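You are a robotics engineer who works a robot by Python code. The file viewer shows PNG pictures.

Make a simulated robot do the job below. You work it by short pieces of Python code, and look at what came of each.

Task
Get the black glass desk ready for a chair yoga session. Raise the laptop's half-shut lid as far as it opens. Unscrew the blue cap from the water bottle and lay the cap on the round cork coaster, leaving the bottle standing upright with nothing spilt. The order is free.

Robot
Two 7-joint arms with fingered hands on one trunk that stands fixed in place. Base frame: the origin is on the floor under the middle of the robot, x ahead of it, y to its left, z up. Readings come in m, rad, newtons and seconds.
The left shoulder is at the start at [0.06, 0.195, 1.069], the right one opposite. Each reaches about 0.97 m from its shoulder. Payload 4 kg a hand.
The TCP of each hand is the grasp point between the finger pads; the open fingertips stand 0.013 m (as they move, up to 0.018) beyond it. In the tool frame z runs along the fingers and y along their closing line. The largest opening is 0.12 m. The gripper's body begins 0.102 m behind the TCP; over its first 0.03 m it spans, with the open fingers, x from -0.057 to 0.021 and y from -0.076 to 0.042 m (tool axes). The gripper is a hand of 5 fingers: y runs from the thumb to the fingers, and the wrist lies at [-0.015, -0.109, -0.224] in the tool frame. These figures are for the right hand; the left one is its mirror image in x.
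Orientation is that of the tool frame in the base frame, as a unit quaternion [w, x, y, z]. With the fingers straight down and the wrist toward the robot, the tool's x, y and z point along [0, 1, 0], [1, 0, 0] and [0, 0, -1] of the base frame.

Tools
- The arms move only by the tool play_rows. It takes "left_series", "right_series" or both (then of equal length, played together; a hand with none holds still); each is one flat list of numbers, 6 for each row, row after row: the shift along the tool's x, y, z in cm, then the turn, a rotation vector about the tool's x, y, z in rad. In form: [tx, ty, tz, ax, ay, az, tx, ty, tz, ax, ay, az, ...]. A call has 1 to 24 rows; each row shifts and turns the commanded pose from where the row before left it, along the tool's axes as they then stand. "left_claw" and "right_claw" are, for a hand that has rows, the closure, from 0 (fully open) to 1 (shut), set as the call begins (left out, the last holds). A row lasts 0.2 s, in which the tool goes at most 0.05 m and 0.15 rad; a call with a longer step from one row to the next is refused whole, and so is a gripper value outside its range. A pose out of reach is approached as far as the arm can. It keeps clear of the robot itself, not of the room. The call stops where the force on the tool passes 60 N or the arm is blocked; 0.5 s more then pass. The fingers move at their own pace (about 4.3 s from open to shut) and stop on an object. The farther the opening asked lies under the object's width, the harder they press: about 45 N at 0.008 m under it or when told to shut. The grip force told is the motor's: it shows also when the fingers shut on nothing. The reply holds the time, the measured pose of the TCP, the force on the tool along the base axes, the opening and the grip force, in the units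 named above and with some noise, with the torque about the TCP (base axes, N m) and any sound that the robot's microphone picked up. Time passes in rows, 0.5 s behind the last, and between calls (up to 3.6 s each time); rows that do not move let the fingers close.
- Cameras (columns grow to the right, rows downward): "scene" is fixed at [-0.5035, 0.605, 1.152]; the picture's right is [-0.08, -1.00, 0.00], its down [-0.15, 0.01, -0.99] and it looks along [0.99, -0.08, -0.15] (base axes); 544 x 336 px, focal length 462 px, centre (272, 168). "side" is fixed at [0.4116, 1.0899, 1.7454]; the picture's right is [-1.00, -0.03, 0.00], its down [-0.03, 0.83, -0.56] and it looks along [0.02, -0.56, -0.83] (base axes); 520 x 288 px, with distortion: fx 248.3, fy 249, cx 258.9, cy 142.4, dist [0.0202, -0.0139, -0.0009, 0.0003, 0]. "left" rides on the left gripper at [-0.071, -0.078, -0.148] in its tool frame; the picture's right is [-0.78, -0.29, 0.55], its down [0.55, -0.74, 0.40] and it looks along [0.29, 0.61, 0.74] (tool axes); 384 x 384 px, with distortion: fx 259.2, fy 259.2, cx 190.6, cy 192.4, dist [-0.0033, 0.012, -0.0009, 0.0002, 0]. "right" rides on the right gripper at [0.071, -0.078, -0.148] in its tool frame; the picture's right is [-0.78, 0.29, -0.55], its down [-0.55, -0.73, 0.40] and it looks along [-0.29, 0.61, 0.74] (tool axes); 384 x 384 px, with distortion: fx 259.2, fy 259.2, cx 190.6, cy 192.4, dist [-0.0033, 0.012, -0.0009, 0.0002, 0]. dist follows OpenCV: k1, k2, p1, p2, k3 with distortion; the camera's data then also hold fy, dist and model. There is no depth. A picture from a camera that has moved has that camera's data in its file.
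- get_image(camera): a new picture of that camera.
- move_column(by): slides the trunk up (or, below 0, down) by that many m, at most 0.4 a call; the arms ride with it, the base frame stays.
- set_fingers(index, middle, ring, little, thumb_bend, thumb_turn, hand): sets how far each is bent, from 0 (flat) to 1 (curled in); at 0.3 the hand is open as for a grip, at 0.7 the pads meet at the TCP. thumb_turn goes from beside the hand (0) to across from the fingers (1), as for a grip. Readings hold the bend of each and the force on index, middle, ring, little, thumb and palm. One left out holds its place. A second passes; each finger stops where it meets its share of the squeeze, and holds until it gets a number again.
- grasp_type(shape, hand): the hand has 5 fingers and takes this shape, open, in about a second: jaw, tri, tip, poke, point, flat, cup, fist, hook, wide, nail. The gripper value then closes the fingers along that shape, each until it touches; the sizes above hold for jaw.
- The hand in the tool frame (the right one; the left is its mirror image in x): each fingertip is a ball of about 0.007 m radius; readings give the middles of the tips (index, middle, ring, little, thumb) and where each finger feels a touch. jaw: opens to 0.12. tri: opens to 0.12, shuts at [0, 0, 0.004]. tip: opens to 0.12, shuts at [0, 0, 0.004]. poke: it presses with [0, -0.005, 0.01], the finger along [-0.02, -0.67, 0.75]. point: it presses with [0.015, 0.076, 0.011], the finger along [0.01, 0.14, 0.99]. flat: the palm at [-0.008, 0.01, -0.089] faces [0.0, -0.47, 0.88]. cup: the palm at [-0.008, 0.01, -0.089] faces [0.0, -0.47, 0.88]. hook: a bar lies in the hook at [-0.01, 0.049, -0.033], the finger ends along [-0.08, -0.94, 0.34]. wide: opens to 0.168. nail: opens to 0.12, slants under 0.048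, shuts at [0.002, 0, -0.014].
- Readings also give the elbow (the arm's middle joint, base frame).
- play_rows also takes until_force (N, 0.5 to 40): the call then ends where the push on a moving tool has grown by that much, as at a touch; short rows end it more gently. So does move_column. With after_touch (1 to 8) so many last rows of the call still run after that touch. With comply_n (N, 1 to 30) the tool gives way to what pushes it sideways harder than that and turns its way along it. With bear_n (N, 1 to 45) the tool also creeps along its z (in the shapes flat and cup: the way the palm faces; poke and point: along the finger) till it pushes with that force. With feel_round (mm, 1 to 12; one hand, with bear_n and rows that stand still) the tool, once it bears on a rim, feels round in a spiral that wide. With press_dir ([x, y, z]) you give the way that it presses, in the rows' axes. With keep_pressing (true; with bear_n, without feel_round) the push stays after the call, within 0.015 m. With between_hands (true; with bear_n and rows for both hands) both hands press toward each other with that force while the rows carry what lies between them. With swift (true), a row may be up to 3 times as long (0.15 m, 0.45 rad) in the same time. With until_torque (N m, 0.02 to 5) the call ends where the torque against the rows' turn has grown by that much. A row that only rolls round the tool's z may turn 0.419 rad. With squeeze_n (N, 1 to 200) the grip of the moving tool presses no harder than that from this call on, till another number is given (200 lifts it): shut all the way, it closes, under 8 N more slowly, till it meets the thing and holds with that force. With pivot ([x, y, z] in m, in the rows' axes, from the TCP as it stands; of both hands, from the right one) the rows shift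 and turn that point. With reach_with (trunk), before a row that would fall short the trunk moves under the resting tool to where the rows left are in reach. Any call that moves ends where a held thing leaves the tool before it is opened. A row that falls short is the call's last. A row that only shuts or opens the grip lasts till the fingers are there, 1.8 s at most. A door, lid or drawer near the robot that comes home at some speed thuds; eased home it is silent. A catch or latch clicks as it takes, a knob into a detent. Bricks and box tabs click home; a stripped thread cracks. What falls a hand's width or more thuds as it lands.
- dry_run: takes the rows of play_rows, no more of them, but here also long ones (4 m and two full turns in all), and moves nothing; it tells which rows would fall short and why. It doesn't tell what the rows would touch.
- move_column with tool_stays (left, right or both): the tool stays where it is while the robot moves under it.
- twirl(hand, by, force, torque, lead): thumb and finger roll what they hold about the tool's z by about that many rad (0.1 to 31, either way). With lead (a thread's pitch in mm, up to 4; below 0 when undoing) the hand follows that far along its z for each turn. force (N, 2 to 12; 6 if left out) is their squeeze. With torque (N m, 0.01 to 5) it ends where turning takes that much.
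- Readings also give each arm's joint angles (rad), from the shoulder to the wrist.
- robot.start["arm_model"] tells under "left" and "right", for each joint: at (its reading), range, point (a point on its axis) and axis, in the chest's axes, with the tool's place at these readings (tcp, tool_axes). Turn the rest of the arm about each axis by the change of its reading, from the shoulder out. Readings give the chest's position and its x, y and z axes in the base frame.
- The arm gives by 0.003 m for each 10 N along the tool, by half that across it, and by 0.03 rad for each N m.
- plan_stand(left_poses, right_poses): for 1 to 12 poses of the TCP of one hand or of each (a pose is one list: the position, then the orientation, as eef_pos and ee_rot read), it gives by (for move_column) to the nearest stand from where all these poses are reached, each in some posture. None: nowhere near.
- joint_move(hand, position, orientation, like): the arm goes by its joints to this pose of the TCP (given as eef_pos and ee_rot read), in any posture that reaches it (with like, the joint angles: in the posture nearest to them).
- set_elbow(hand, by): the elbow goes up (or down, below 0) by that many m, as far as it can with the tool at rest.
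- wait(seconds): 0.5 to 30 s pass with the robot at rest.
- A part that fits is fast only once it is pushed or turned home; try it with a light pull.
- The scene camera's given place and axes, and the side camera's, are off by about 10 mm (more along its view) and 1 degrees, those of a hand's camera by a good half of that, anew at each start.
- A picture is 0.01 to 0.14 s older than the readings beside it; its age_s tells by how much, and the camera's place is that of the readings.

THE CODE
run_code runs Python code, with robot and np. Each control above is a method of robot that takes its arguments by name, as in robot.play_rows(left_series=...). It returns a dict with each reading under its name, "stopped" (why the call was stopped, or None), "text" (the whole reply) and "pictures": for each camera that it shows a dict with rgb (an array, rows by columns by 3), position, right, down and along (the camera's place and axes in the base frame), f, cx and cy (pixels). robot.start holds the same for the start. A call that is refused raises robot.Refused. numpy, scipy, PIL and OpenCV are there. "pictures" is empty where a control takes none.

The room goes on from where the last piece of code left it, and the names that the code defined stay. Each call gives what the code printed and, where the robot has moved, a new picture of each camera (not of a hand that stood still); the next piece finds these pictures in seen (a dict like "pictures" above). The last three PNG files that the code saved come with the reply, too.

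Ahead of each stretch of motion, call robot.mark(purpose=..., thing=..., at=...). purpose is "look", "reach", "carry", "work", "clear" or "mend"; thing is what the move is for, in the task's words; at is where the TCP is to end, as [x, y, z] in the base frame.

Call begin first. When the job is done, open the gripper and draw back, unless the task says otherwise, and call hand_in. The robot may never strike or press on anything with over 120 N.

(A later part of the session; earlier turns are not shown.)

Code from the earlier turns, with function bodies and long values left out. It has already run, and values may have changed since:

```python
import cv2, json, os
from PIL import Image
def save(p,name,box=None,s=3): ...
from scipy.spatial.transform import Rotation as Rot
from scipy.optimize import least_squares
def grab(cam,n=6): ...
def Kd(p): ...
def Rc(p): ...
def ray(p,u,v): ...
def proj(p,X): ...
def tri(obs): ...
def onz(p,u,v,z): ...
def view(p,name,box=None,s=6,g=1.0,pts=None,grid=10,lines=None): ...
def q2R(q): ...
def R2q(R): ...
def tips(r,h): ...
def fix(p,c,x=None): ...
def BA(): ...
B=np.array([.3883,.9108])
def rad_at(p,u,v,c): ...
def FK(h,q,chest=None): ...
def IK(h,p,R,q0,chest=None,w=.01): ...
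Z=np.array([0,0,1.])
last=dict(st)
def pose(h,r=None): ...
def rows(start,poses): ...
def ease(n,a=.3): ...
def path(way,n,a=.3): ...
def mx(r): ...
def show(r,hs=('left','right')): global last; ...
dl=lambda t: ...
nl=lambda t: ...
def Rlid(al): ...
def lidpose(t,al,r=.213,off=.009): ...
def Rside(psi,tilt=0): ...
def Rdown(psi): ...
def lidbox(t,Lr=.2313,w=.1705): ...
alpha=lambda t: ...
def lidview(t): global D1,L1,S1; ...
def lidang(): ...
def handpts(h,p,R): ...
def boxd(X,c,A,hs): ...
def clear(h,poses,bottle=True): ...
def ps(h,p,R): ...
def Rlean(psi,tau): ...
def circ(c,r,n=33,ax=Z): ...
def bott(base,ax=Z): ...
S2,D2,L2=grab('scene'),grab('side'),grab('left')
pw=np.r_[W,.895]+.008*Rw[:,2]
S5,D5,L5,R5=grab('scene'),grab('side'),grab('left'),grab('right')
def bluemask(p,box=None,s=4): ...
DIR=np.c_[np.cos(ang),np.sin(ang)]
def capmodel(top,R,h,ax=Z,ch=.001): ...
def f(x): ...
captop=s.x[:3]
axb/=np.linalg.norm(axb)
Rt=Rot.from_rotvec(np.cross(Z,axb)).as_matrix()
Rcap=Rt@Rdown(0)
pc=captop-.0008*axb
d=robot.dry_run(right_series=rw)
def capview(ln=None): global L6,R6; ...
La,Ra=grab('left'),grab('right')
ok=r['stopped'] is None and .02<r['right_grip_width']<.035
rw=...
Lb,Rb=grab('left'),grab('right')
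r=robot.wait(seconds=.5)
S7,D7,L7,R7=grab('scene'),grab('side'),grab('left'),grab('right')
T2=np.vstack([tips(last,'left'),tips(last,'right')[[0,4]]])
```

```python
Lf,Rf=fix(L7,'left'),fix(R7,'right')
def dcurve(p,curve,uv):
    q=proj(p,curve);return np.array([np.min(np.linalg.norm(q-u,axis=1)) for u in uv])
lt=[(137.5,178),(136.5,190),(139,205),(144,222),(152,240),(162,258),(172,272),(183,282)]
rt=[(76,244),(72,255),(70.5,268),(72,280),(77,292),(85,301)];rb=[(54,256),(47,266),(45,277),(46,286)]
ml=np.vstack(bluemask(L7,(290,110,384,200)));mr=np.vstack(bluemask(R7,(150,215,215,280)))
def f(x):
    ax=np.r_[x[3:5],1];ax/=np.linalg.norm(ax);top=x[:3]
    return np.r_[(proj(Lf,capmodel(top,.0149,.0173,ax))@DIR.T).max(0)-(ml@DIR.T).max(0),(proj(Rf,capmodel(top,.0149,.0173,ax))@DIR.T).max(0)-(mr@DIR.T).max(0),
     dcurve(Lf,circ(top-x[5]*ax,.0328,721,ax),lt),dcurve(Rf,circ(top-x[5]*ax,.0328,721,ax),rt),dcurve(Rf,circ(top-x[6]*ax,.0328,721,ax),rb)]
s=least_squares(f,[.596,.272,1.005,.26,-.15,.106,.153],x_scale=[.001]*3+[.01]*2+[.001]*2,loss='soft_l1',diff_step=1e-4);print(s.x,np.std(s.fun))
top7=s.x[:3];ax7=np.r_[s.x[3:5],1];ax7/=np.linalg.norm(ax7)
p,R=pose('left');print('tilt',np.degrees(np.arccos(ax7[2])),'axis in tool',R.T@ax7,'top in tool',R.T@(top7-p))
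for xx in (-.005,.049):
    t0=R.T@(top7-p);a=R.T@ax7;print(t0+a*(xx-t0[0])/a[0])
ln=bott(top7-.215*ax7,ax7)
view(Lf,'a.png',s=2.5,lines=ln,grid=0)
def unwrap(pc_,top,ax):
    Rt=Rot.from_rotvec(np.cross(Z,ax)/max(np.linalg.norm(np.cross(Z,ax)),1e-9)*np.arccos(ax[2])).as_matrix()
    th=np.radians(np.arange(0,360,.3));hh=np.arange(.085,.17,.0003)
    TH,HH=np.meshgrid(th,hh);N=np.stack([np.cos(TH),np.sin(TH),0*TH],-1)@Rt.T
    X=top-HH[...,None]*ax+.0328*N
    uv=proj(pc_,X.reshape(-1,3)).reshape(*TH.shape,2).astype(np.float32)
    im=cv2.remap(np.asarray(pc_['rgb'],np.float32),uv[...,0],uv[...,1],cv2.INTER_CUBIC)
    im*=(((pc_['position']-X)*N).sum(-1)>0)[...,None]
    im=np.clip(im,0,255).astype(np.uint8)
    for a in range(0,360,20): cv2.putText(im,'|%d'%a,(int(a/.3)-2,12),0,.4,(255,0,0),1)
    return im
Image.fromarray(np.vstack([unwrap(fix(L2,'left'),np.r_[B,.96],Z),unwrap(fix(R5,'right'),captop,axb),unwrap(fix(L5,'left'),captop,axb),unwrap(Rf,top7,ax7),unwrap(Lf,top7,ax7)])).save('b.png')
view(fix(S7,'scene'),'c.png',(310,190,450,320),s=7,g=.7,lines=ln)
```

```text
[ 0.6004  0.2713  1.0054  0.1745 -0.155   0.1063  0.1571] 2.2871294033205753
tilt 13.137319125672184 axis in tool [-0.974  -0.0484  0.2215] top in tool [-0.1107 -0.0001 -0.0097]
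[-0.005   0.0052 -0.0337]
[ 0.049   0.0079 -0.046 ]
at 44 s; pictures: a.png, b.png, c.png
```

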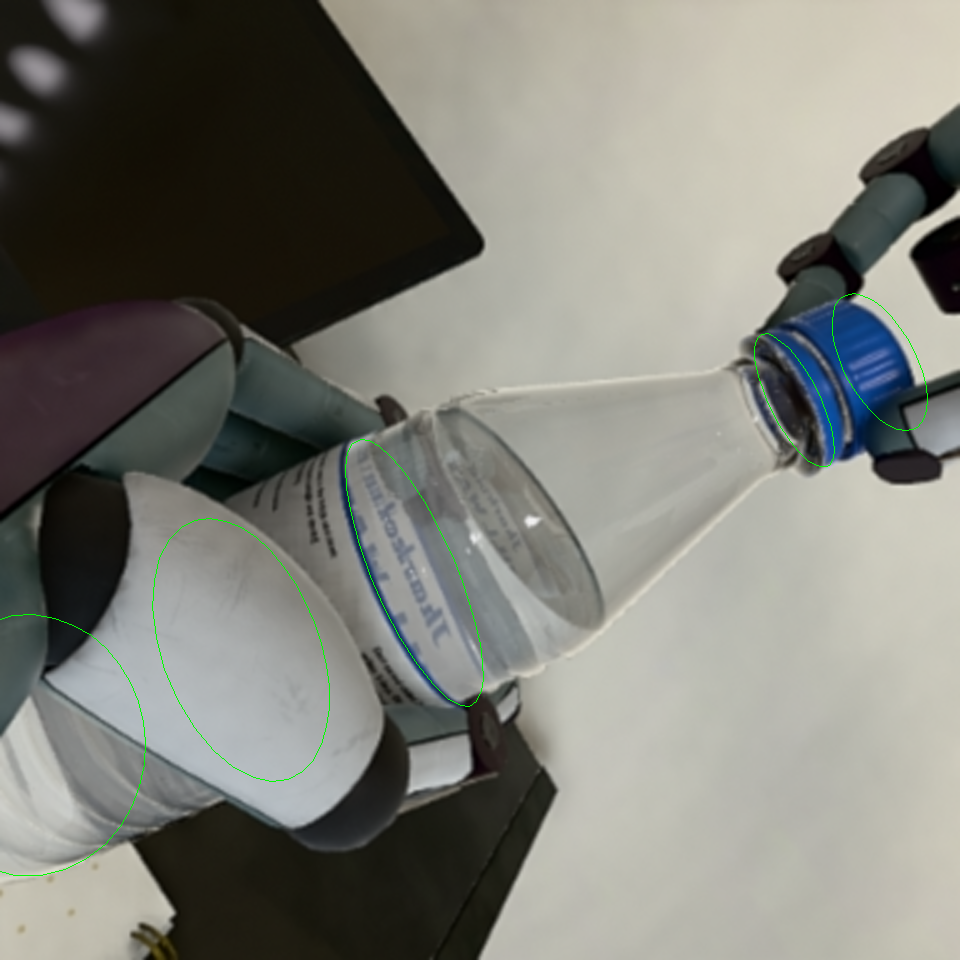

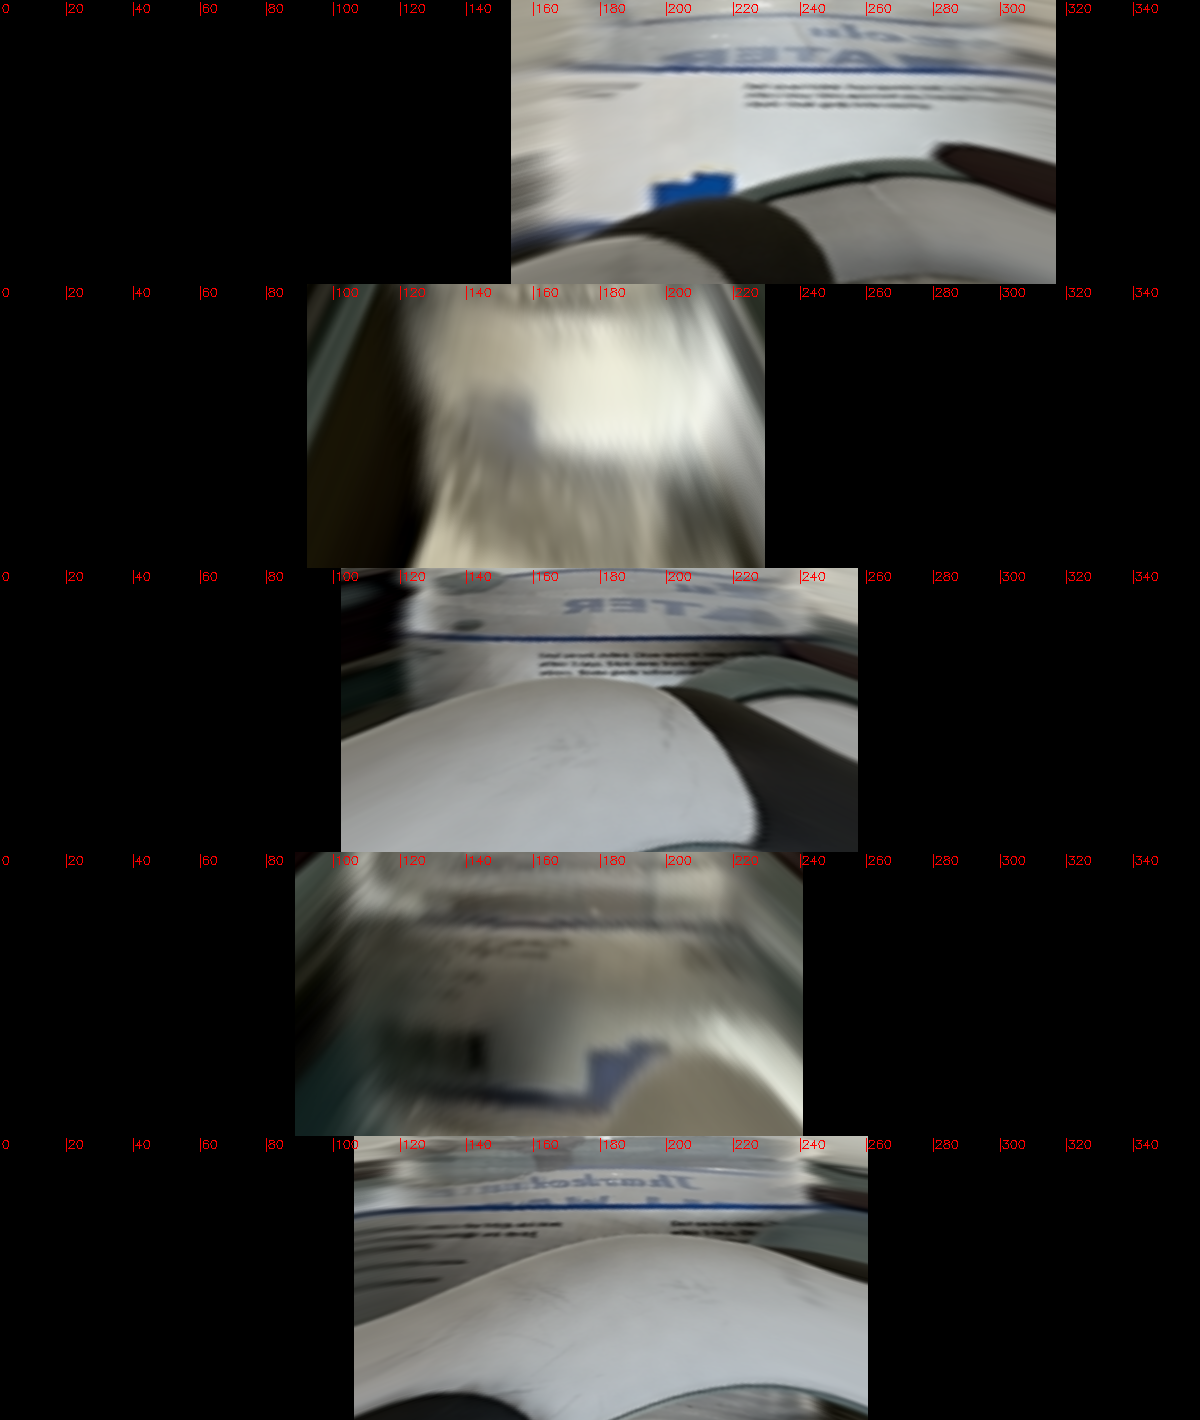

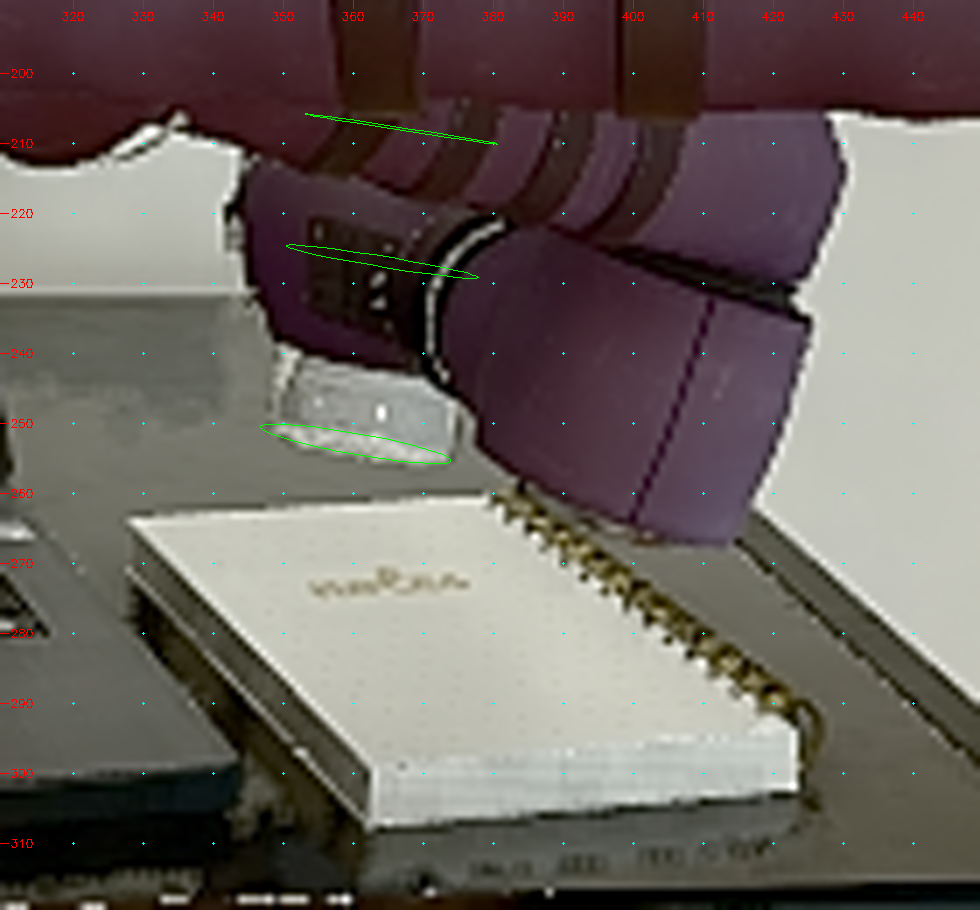

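```python
p,R=pose('left');tgt=(p+.028*R[:,2]-.002*R[:,1],R)
lw=rows(pose('left'),path([pose('left'),tgt],8))+[0.]*12
robot.mark(purpose='mend',thing="water bottle",at=tgt[0].tolist())
r=robot.play_rows(left_series=lw);show(r)
def both(name='a.png'):
    global Lb,Rb
    Lb,Rb=grab('left'),grab('right')
    Image.fromarray(np.hstack([Lb['rgb'],Rb['rgb']]).astype(np.uint8)).resize((1920,960),Image.BICUBIC).save(name)
both()
```

```text
clock: 46.9
left_eef_pos: [0.6314, 0.2497, 0.8954]
left_ee_rot: [0.686, 0.182, 0.679, -0.185]
left_wrist_force: [-1.8, 0.5, -3.5]
left_mean force: [-1.96, 0.64, -4.21]
left_torque: [-0.17, -0.33, -0.08]
left_grip_width: 0.0181
left_finger_force: 19.7
left_shape: jaw
left_bend: [0.68, 0.71, 0.63, 0.6, 0.62, 1.0]
left_finger forces: [16.9, 0.1, 0.1, 4.3, 18.2, 0.0]
left_fingertips: [[-0.0055, 0.0121, 0.0027], [0.0109, 0.0059, 0.0023], [0.0273, 0.0192, -0.0009], [0.0424, 0.0248, -0.016], [-0.0006, -0.012, 0.0002]]
left_touch: [[-0.0086, 0.0314, -0.0279], -, -, [0.0449, 0.0292, -0.0281], [0.0002, -0.0246, -0.0349]]
left_joint angles: [-1.847, -1.258, -2.056, 2.32, -0.414, -1.192, 0.295]
left_elbow: [0.1854, 0.5245, 1.0415]
right_eef_pos: [0.5965, 0.2729, 1.0052]
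right_ee_rot: [0.013, 0.472, 0.882, 0.001]
right_wrist_force: [0.4, -0.5, 0.4]
right_mean force: [1.8, -0.77, -0.2]
right_torque: [0.01, -0.05, 0.16]
right_grip_width: 0.0207
right_finger_force: 34.6
right_shape: tip
right_bend: [0.62, 1.0, 1.0, 1.0, 0.62, 1.0]
right_finger forces: [31.2, 0.0, 0.1, 0.0, 30.1, 0.0]
right_fingertips: [[-0.0011, 0.021, 0.0045], [-0.0083, -0.005, -0.0698], [-0.0251, -0.0062, -0.0788], [-0.0381, -0.0072, -0.084], [0.0004, -0.0199, 0.0029]]
right_touch: [[0.0001, 0.0162, 0.004], -, -, -, [-0.001, -0.0154, 0.0029]]
right_joint angles: [-0.553, 0.948, 0.232, 1.127, 2.386, -0.731, -2.702]
right_elbow: [0.3164, -0.0958, 1.2913]
left joints allow a turn about the tool's z of: [5.061, -1.396]
trunk travel left (down, up): [-0.49, 0.1]
chest position: [0.0029, 0.0026, 1.0688]
at 47 s; pictures: scene, left, side, a.png
```

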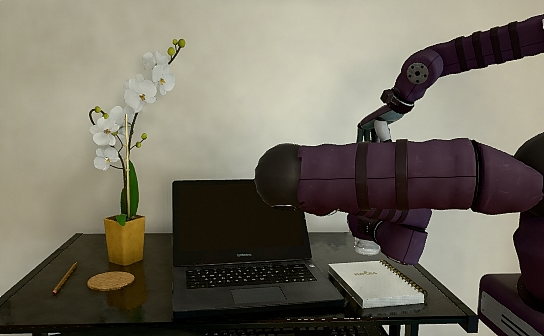

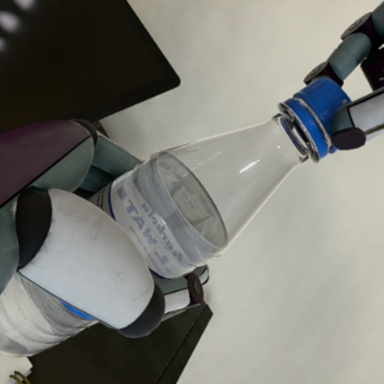

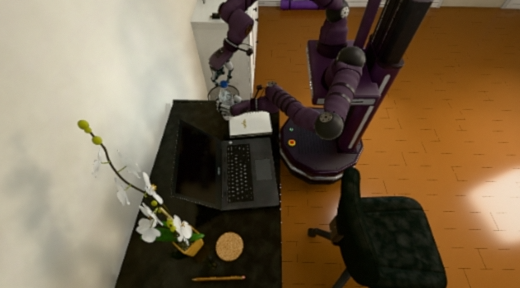

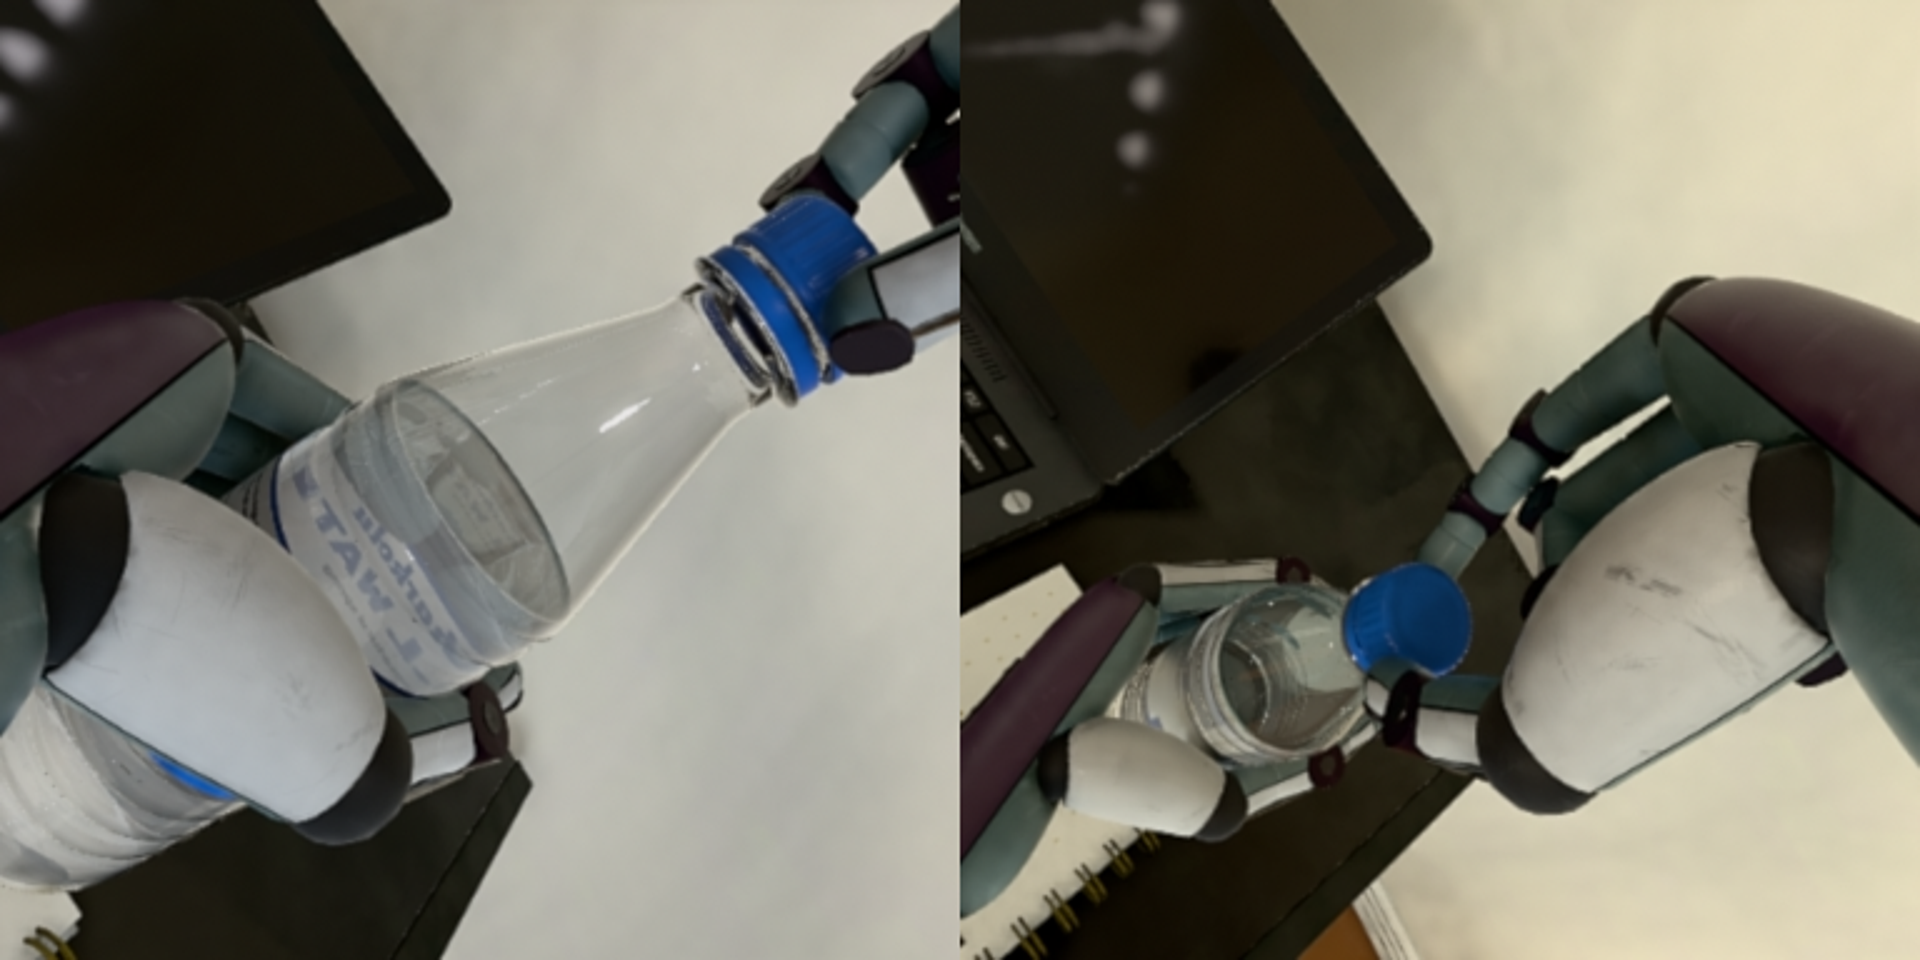

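```python
def fitbottle(Lp,Rp,x0,extra=(),boxl=(255,60,384,200),boxr=(140,205,225,290)):
    Lf,Rf=fix(Lp,'left'),fix(Rp,'right')
    ml=np.vstack(bluemask(Lp,boxl));mr=np.vstack(bluemask(Rp,boxr))
    def f(x):
        ax=np.r_[x[3:5],1];ax/=np.linalg.norm(ax);top=x[:3]
        r=[(proj(Lf,capmodel(top,.0149,.0173,ax))@DIR.T).max(0)-(ml@DIR.T).max(0),(proj(Rf,capmodel(top,.0149,.0173,ax))@DIR.T).max(0)-(mr@DIR.T).max(0)]
        for pc_,uv in extra:   # points on the body's silhouette
            o,d=ray(pc_,*uv);n=np.cross(d,ax);n/=np.linalg.norm(n);r.append([(abs((o-top)@n)-.0325)/.0004])
        return np.concatenate(r)
    s=least_squares(f,x0,x_scale=[.001]*3+[.01]*2,loss='cauchy');ax=np.r_[s.x[3:5],1];ax/=np.linalg.norm(ax)
    print('fit',s.x,np.median(abs(s.fun)),s.fun[72:].round(1));return s.x[:3],ax
Lf,Rf=fix(Lb,'left'),fix(Rb,'right');Sb=fix(grab('scene'),'scene')
top8,ax8=fitbottle(Lb,Rb,[.597,.272,1.005,0,0],[(Lf,(92,194)),(Lf,(112,180)),(Lf,(60,342)),(Lf,(92,324))])
p,R=pose('left');print('axis in tool',R.T@ax8,'top in tool',R.T@(top8-p),R.T@(top8-.11*ax8-p))
ln=bott(top8-.216*ax8,ax8)
view(Lf,'a.png',s=2.5,lines=ln,grid=20);view(Rf,'b.png',(0,180,240,340),s=5,lines=ln,grid=20,g=.7);view(Sb,'c.png',(310,190,450,320),s=7,g=.7,lines=ln)
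```

```text
fit [ 0.5959  0.2731  1.0072 -0.0057 -0.0421] 0.4580570061962561 [ 1.   0.2  1.7 -0. ]
axis in tool [-0.9988 -0.0407  0.0268] top in tool [-0.1122  0.0023 -0.0413] [-0.0023  0.0068 -0.0442]
at 47 s; pictures: a.png, b.png, c.png
```

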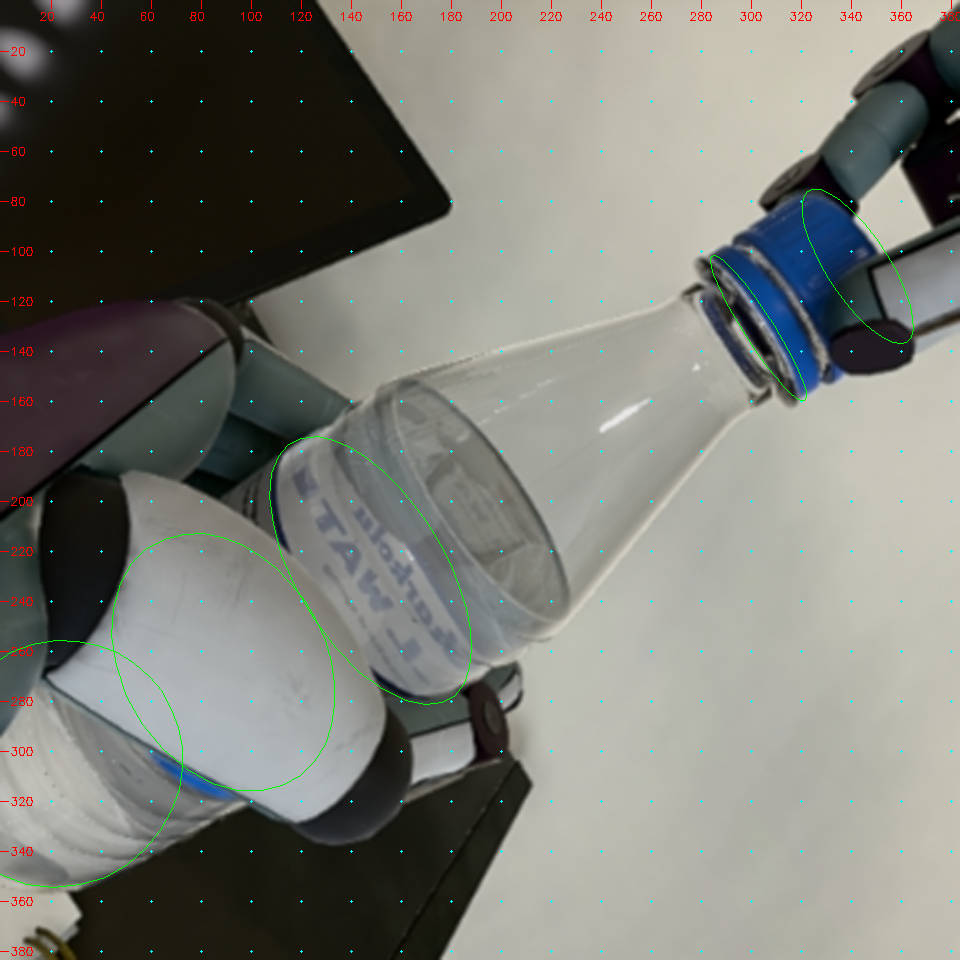

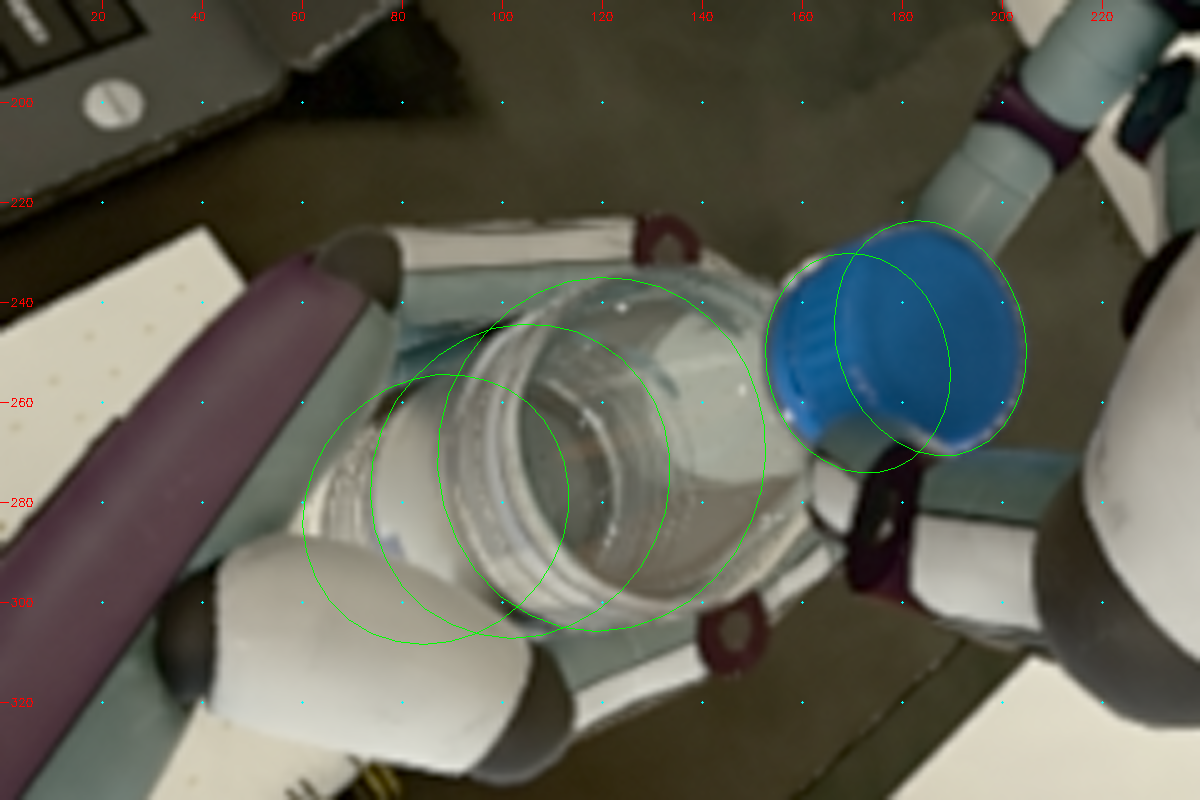

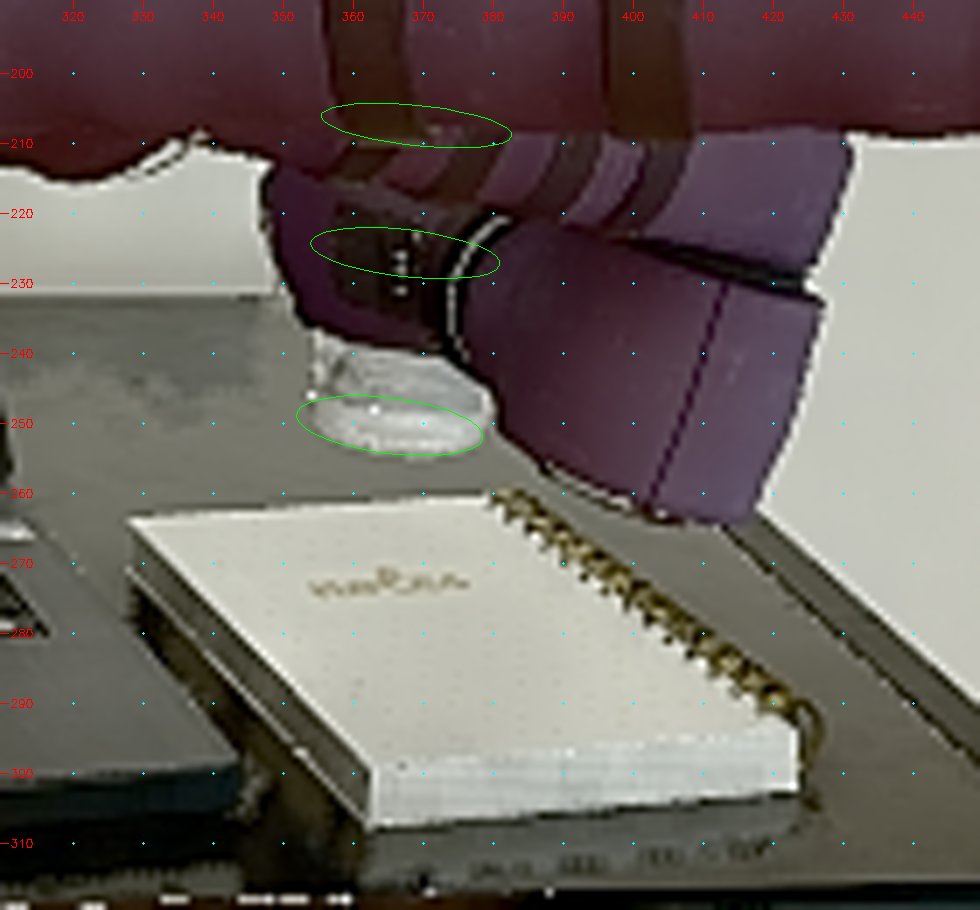

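```python
def brief(r):
    global last
    last={**last,**{k:v for k,v in r.items() if k!='pictures'}}
    for l in r['text'].split('\n'):
        if any(k in l for k in ('elbow','chest','trunk travel','_shape','joint angles')): continue
        print(l)
robot.mark(purpose='mend',thing="water bottle",at=list(last['left_eef_pos']))
r=robot.play_rows(left_series=[0.]*24,left_claw=1.0,squeeze_n=32);brief(r)
both()
```

```text
clock: 48.0
left_eef_pos: [0.6314, 0.2496, 0.8956]
left_ee_rot: [0.685, 0.183, 0.68, -0.184]
left_wrist_force: [-1.3, 1.1, -2.8]
left_mean force: [-0.94, 0.95, -3.45]
left_torque: [-0.16, -0.21, -0.09]
left_grip_width: 0.0156
left_finger_force: 31.9
left_bend: [0.69, 0.72, 0.68, 0.61, 0.62, 1.0]
left_finger forces: [29.8, 0.0, 0.0, 4.1, 32.6, 0.0]
left_fingertips: [[-0.0045, 0.0112, 0.0023], [0.0101, 0.001, -0.001], [0.0272, 0.0124, -0.0009], [0.0436, 0.0253, -0.0161], [-0.0006, -0.0098, -0.0001]]
left_touch: [[-0.0074, 0.0315, -0.0292], -, -, [0.0451, 0.0279, -0.0275], [0.0007, -0.0224, -0.0297]]
right_eef_pos: [0.5964, 0.2731, 1.0048]
right_ee_rot: [0.013, 0.472, 0.882, 0.001]
right_wrist_force: [0.7, -0.8, -0.2]
right_mean force: [0.96, -1.02, -0.08]
right_torque: [-0.03, 0.01, 0.09]
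right_grip_width: 0.0214
right_finger_force: 34.7
right_bend: [0.62, 1.0, 1.0, 1.0, 0.63, 1.0]
right_finger forces: [31.1, 0.1, 0.1, 0.0, 30.3, 0.1]
right_fingertips: [[-0.0011, 0.021, 0.0045], [-0.0083, -0.005, -0.0698], [-0.0251, -0.0062, -0.0788], [-0.0381, -0.0072, -0.084], [0.0004, -0.0199, 0.0029]]
right_touch: [[0.0003, 0.016, 0.0034], -, -, -, [-0.001, -0.0146, 0.0036]]
left joints allow a turn about the tool's z of: [5.061, -1.396]
at 48 s; pictures: scene, side, a.png
```

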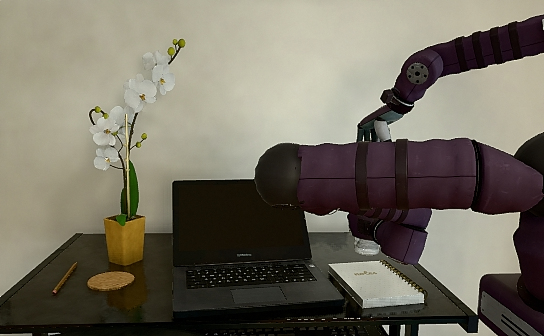

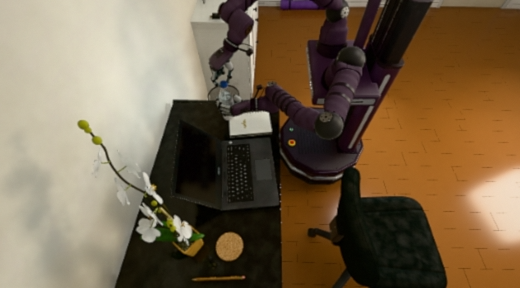

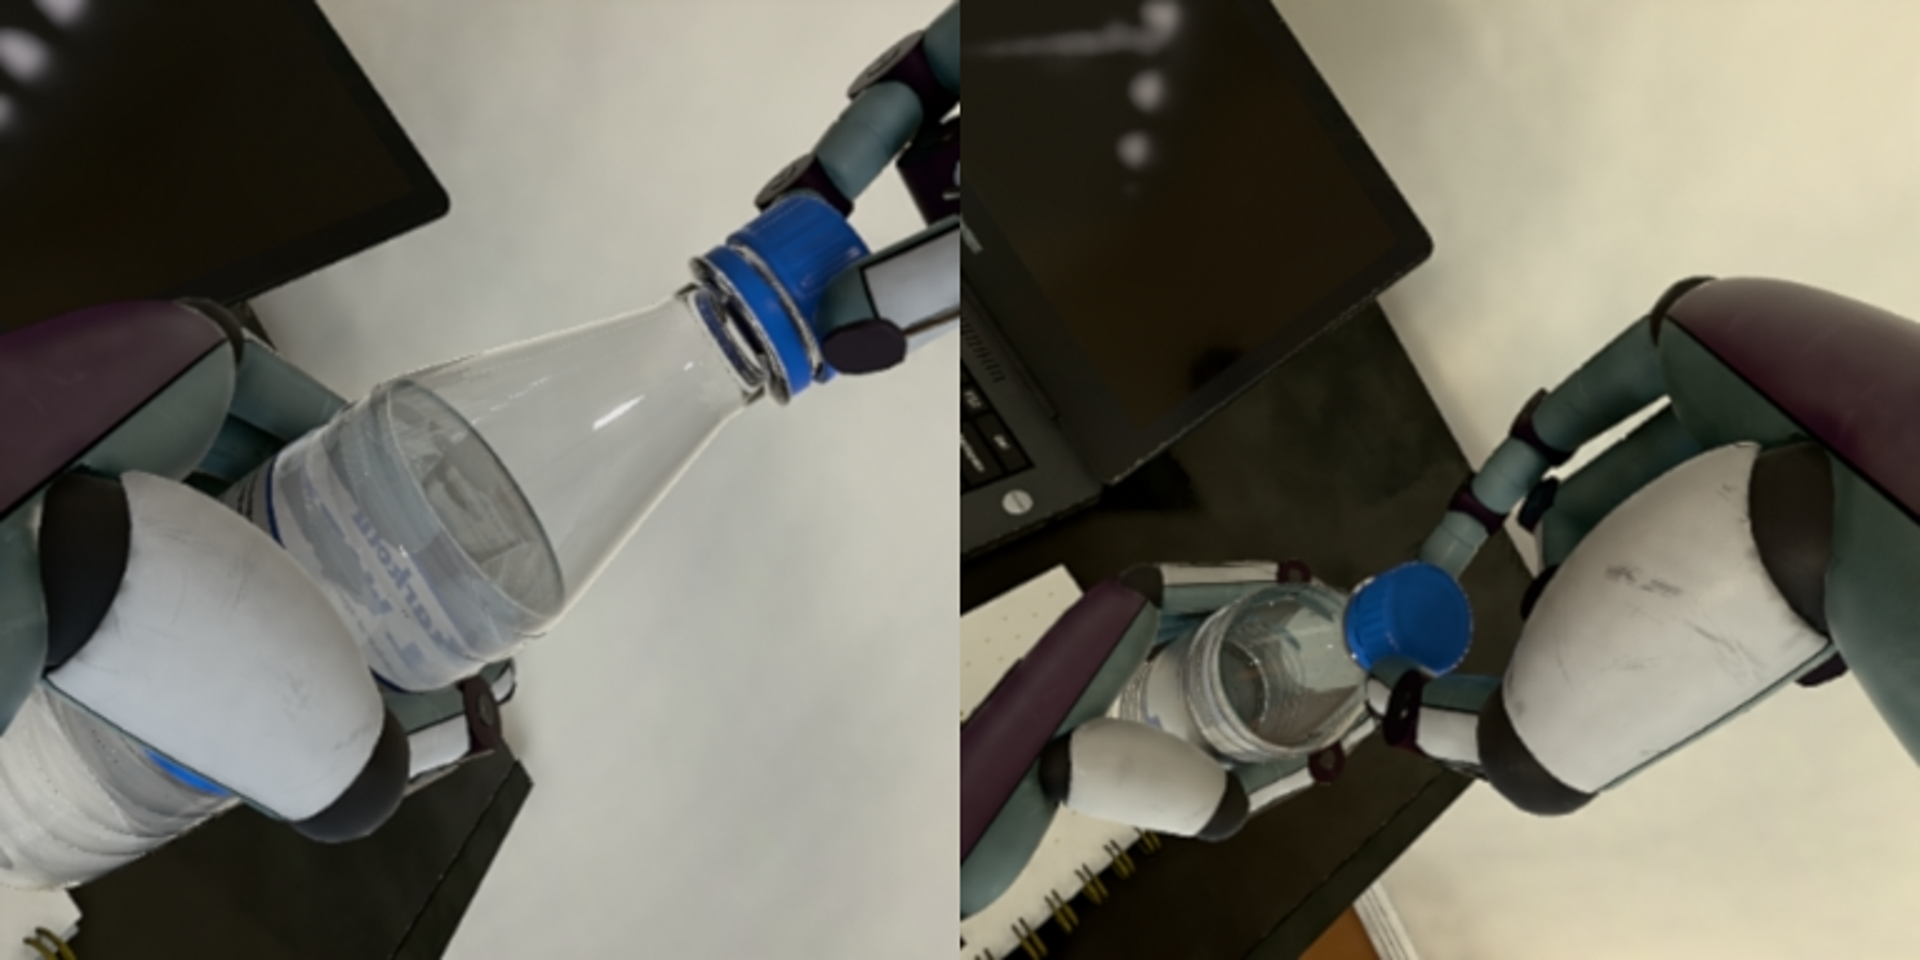

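```python
r=robot.set_fingers(middle=.9,ring=.9,hand='left');brief(r)
both()
```

```text
clock: 48.9
left_eef_pos: [0.6311, 0.2496, 0.8953]
left_ee_rot: [0.687, 0.184, 0.679, -0.182]
left_wrist_force: [-2.4, 0.2, -3.3]
left_mean force: [-1.88, 0.32, -3.17]
left_torque: [-0.04, -0.48, -0.12]
left_grip_width: 0.006
left_finger_force: 36.2
left_bend: [0.7, 0.76, 0.74, 0.63, 0.62, 1.0]
left_finger forces: [14.8, 10.4, 14.8, 0.0, 32.0, 0.0]
left_fingertips: [[-0.0056, 0.0088, 0.0027], [0.01, -0.0069, -0.0089], [0.0252, -0.0016, -0.0108], [0.0419, 0.0219, -0.0177], [-0.0011, -0.012, 0.0004]]
left_touch: [[-0.0101, 0.0329, -0.0469], [0.0111, 0.0189, -0.0214], [0.0295, 0.0252, -0.0274], -, [0.0004, -0.0236, -0.032]]
right_eef_pos: [0.5966, 0.2731, 1.0051]
right_ee_rot: [0.012, 0.472, 0.882, 0.001]
right_wrist_force: [1.5, -0.7, 0.8]
right_mean force: [1.44, -0.59, 0.13]
right_torque: [-0.11, 0.09, 0.08]
right_grip_width: 0.0216
right_finger_force: 34.4
right_bend: [0.61, 1.0, 1.0, 1.0, 0.63, 1.0]
right_finger forces: [31.1, 0.0, 0.0, 0.0, 29.0, 0.0]
right_fingertips: [[-0.0006, 0.0211, 0.0037], [-0.0083, -0.005, -0.0698], [-0.0251, -0.0062, -0.0788], [-0.0381, -0.0072, -0.084], [0.0005, -0.0178, 0.0029]]
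right_touch: [[-0.0013, 0.0188, 0.0038], -, -, -, [-0.001, -0.0124, 0.0033]]
at 49 s; pictures: scene, left, side, a.png
```

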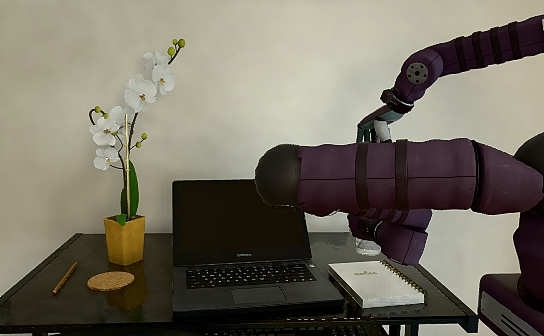

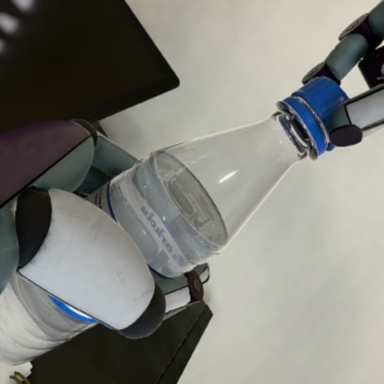

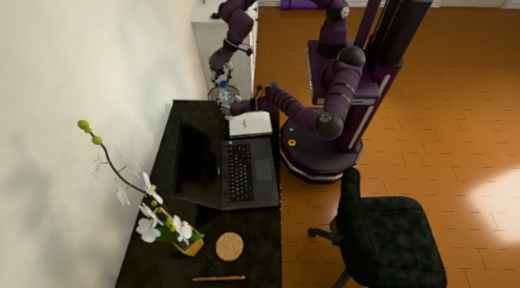

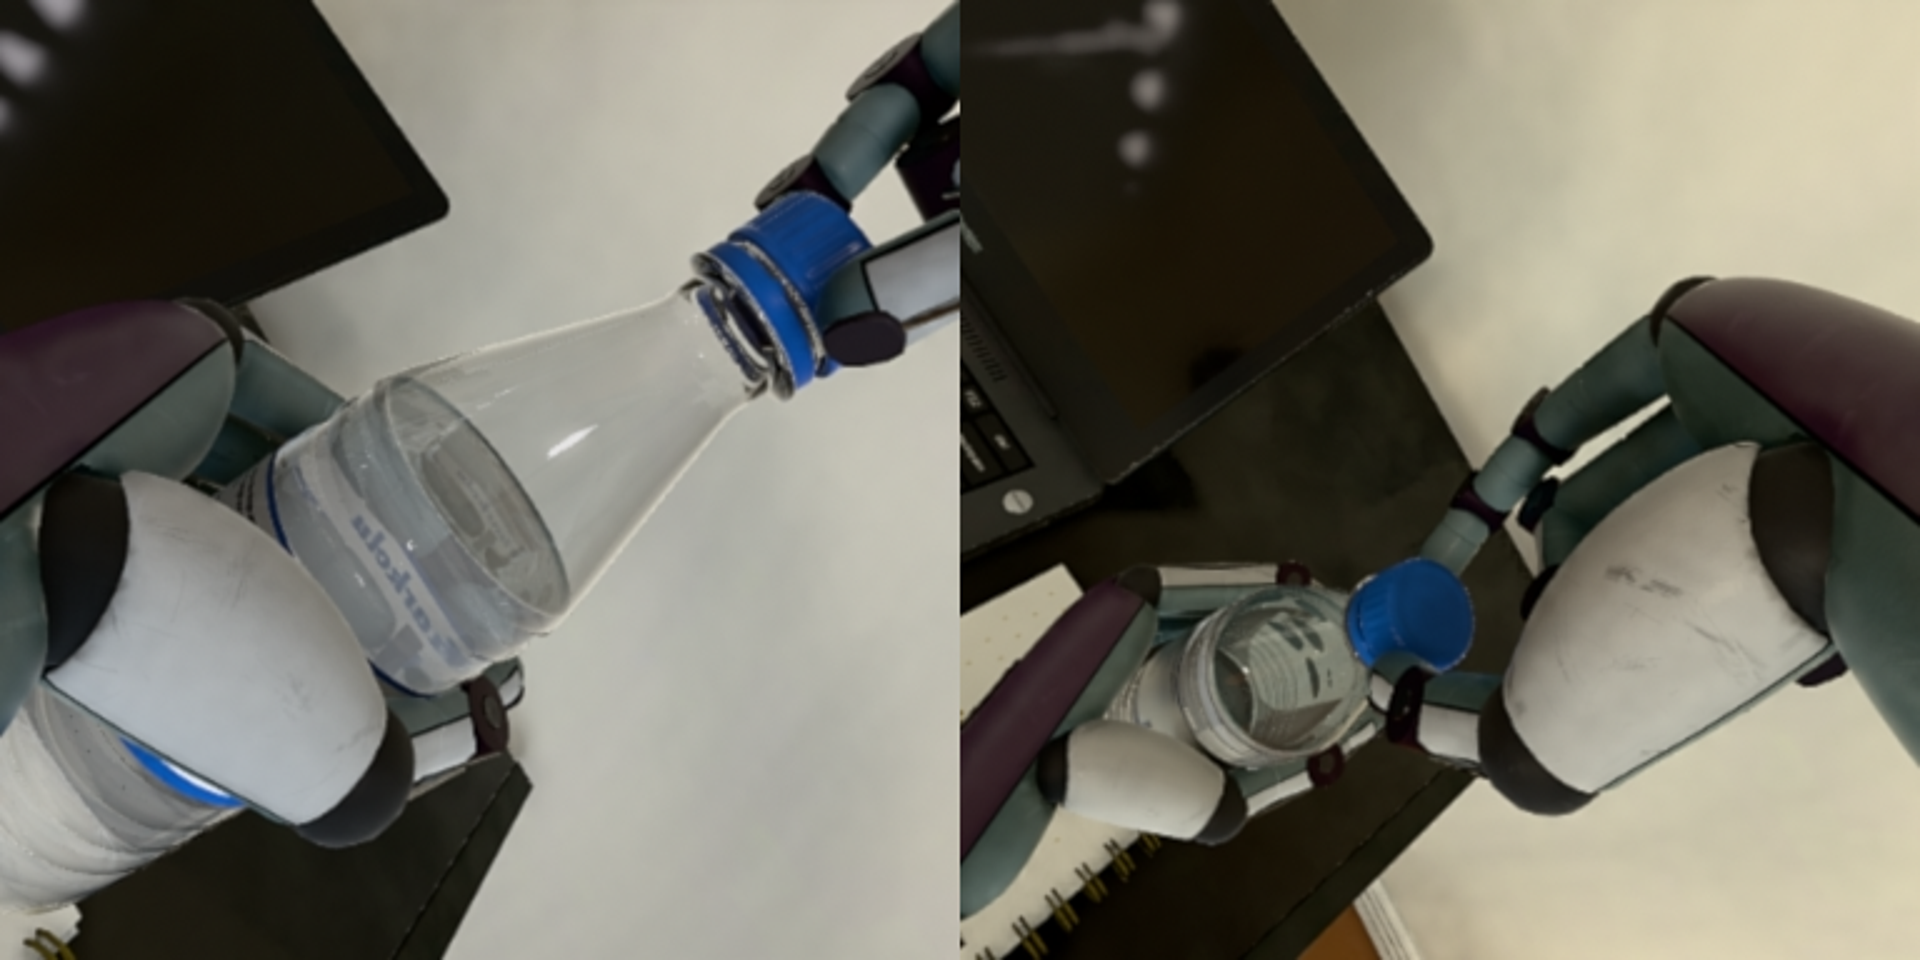

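```python
p,R=pose('right')
rw=[0.]*12+rows(pose('right'),path([pose('right'),(p,Rdown(-10))],8));print(mx(rw))
d=robot.dry_run(right_series=rw);print(d['text']);assert d['text'].startswith('every row is in reach')
robot.mark(purpose='work',thing="blue cap",at=p.tolist())
r=robot.play_rows(right_series=rw,right_claw=.52);brief(r)
both()
```

```text
(np.float64(0.0), np.float64(0.122), 10)
every row is in reach
right fingertips at the last pose, as now bent (base frame): [[0.616, 0.269, 1.0], [0.588, 0.265, 1.074], [0.584, 0.25, 1.083], [0.581, 0.237, 1.088], [0.577, 0.277, 1.001]]
clock: 52.7
left_eef_pos: [0.6313, 0.2509, 0.8953]
left_ee_rot: [0.683, 0.182, 0.683, -0.184]
left_wrist_force: [-0.2, -0.4, -4.7]
left_torque: [-0.1, -0.15, -0.03]
left_grip_width: 0.006
left_finger_force: 33.3
left_bend: [0.7, 0.76, 0.75, 0.63, 0.62, 1.0]
left_finger forces: [16.1, 8.0, 11.7, 0.0, 30.8, 0.1]
left_fingertips: [[-0.0056, 0.0088, 0.0027], [0.009, -0.0077, -0.01], [0.0246, -0.0041, -0.0133], [0.0419, 0.0219, -0.0177], [-0.002, -0.01, -0.0003]]
left_touch: [[-0.0097, 0.0328, -0.0475], [0.0109, 0.0183, -0.0222], [0.0295, 0.021, -0.0269], -, [-0.0013, -0.0237, -0.0339]]
right_eef_pos: [0.5956, 0.2744, 1.0036]
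right_ee_rot: [0.003, 0.767, 0.642, 0.002]
right_wrist_force: [0.2, 0.2, 0.2]
right_torque: [-0.01, -0.02, -0.03]
right_grip_width: 0.0588
right_finger_force: 0.1
right_bend: [0.5, 0.93, 0.95, 0.96, 0.5, 1.0]
right_finger forces: [0.0, 0.0, 0.0, 0.1, 0.1, 0.0]
right_fingertips: [[0.0, 0.036, 0.0051], [-0.0086, -0.0073, -0.0559], [-0.0236, -0.0109, -0.0667], [-0.0367, -0.0113, -0.0738], [-0.0008, -0.037, 0.0037]]
right joints allow a turn about the tool's z of: [0.524, -1.047]
at 53 s; pictures: scene, right, side, a.png
```

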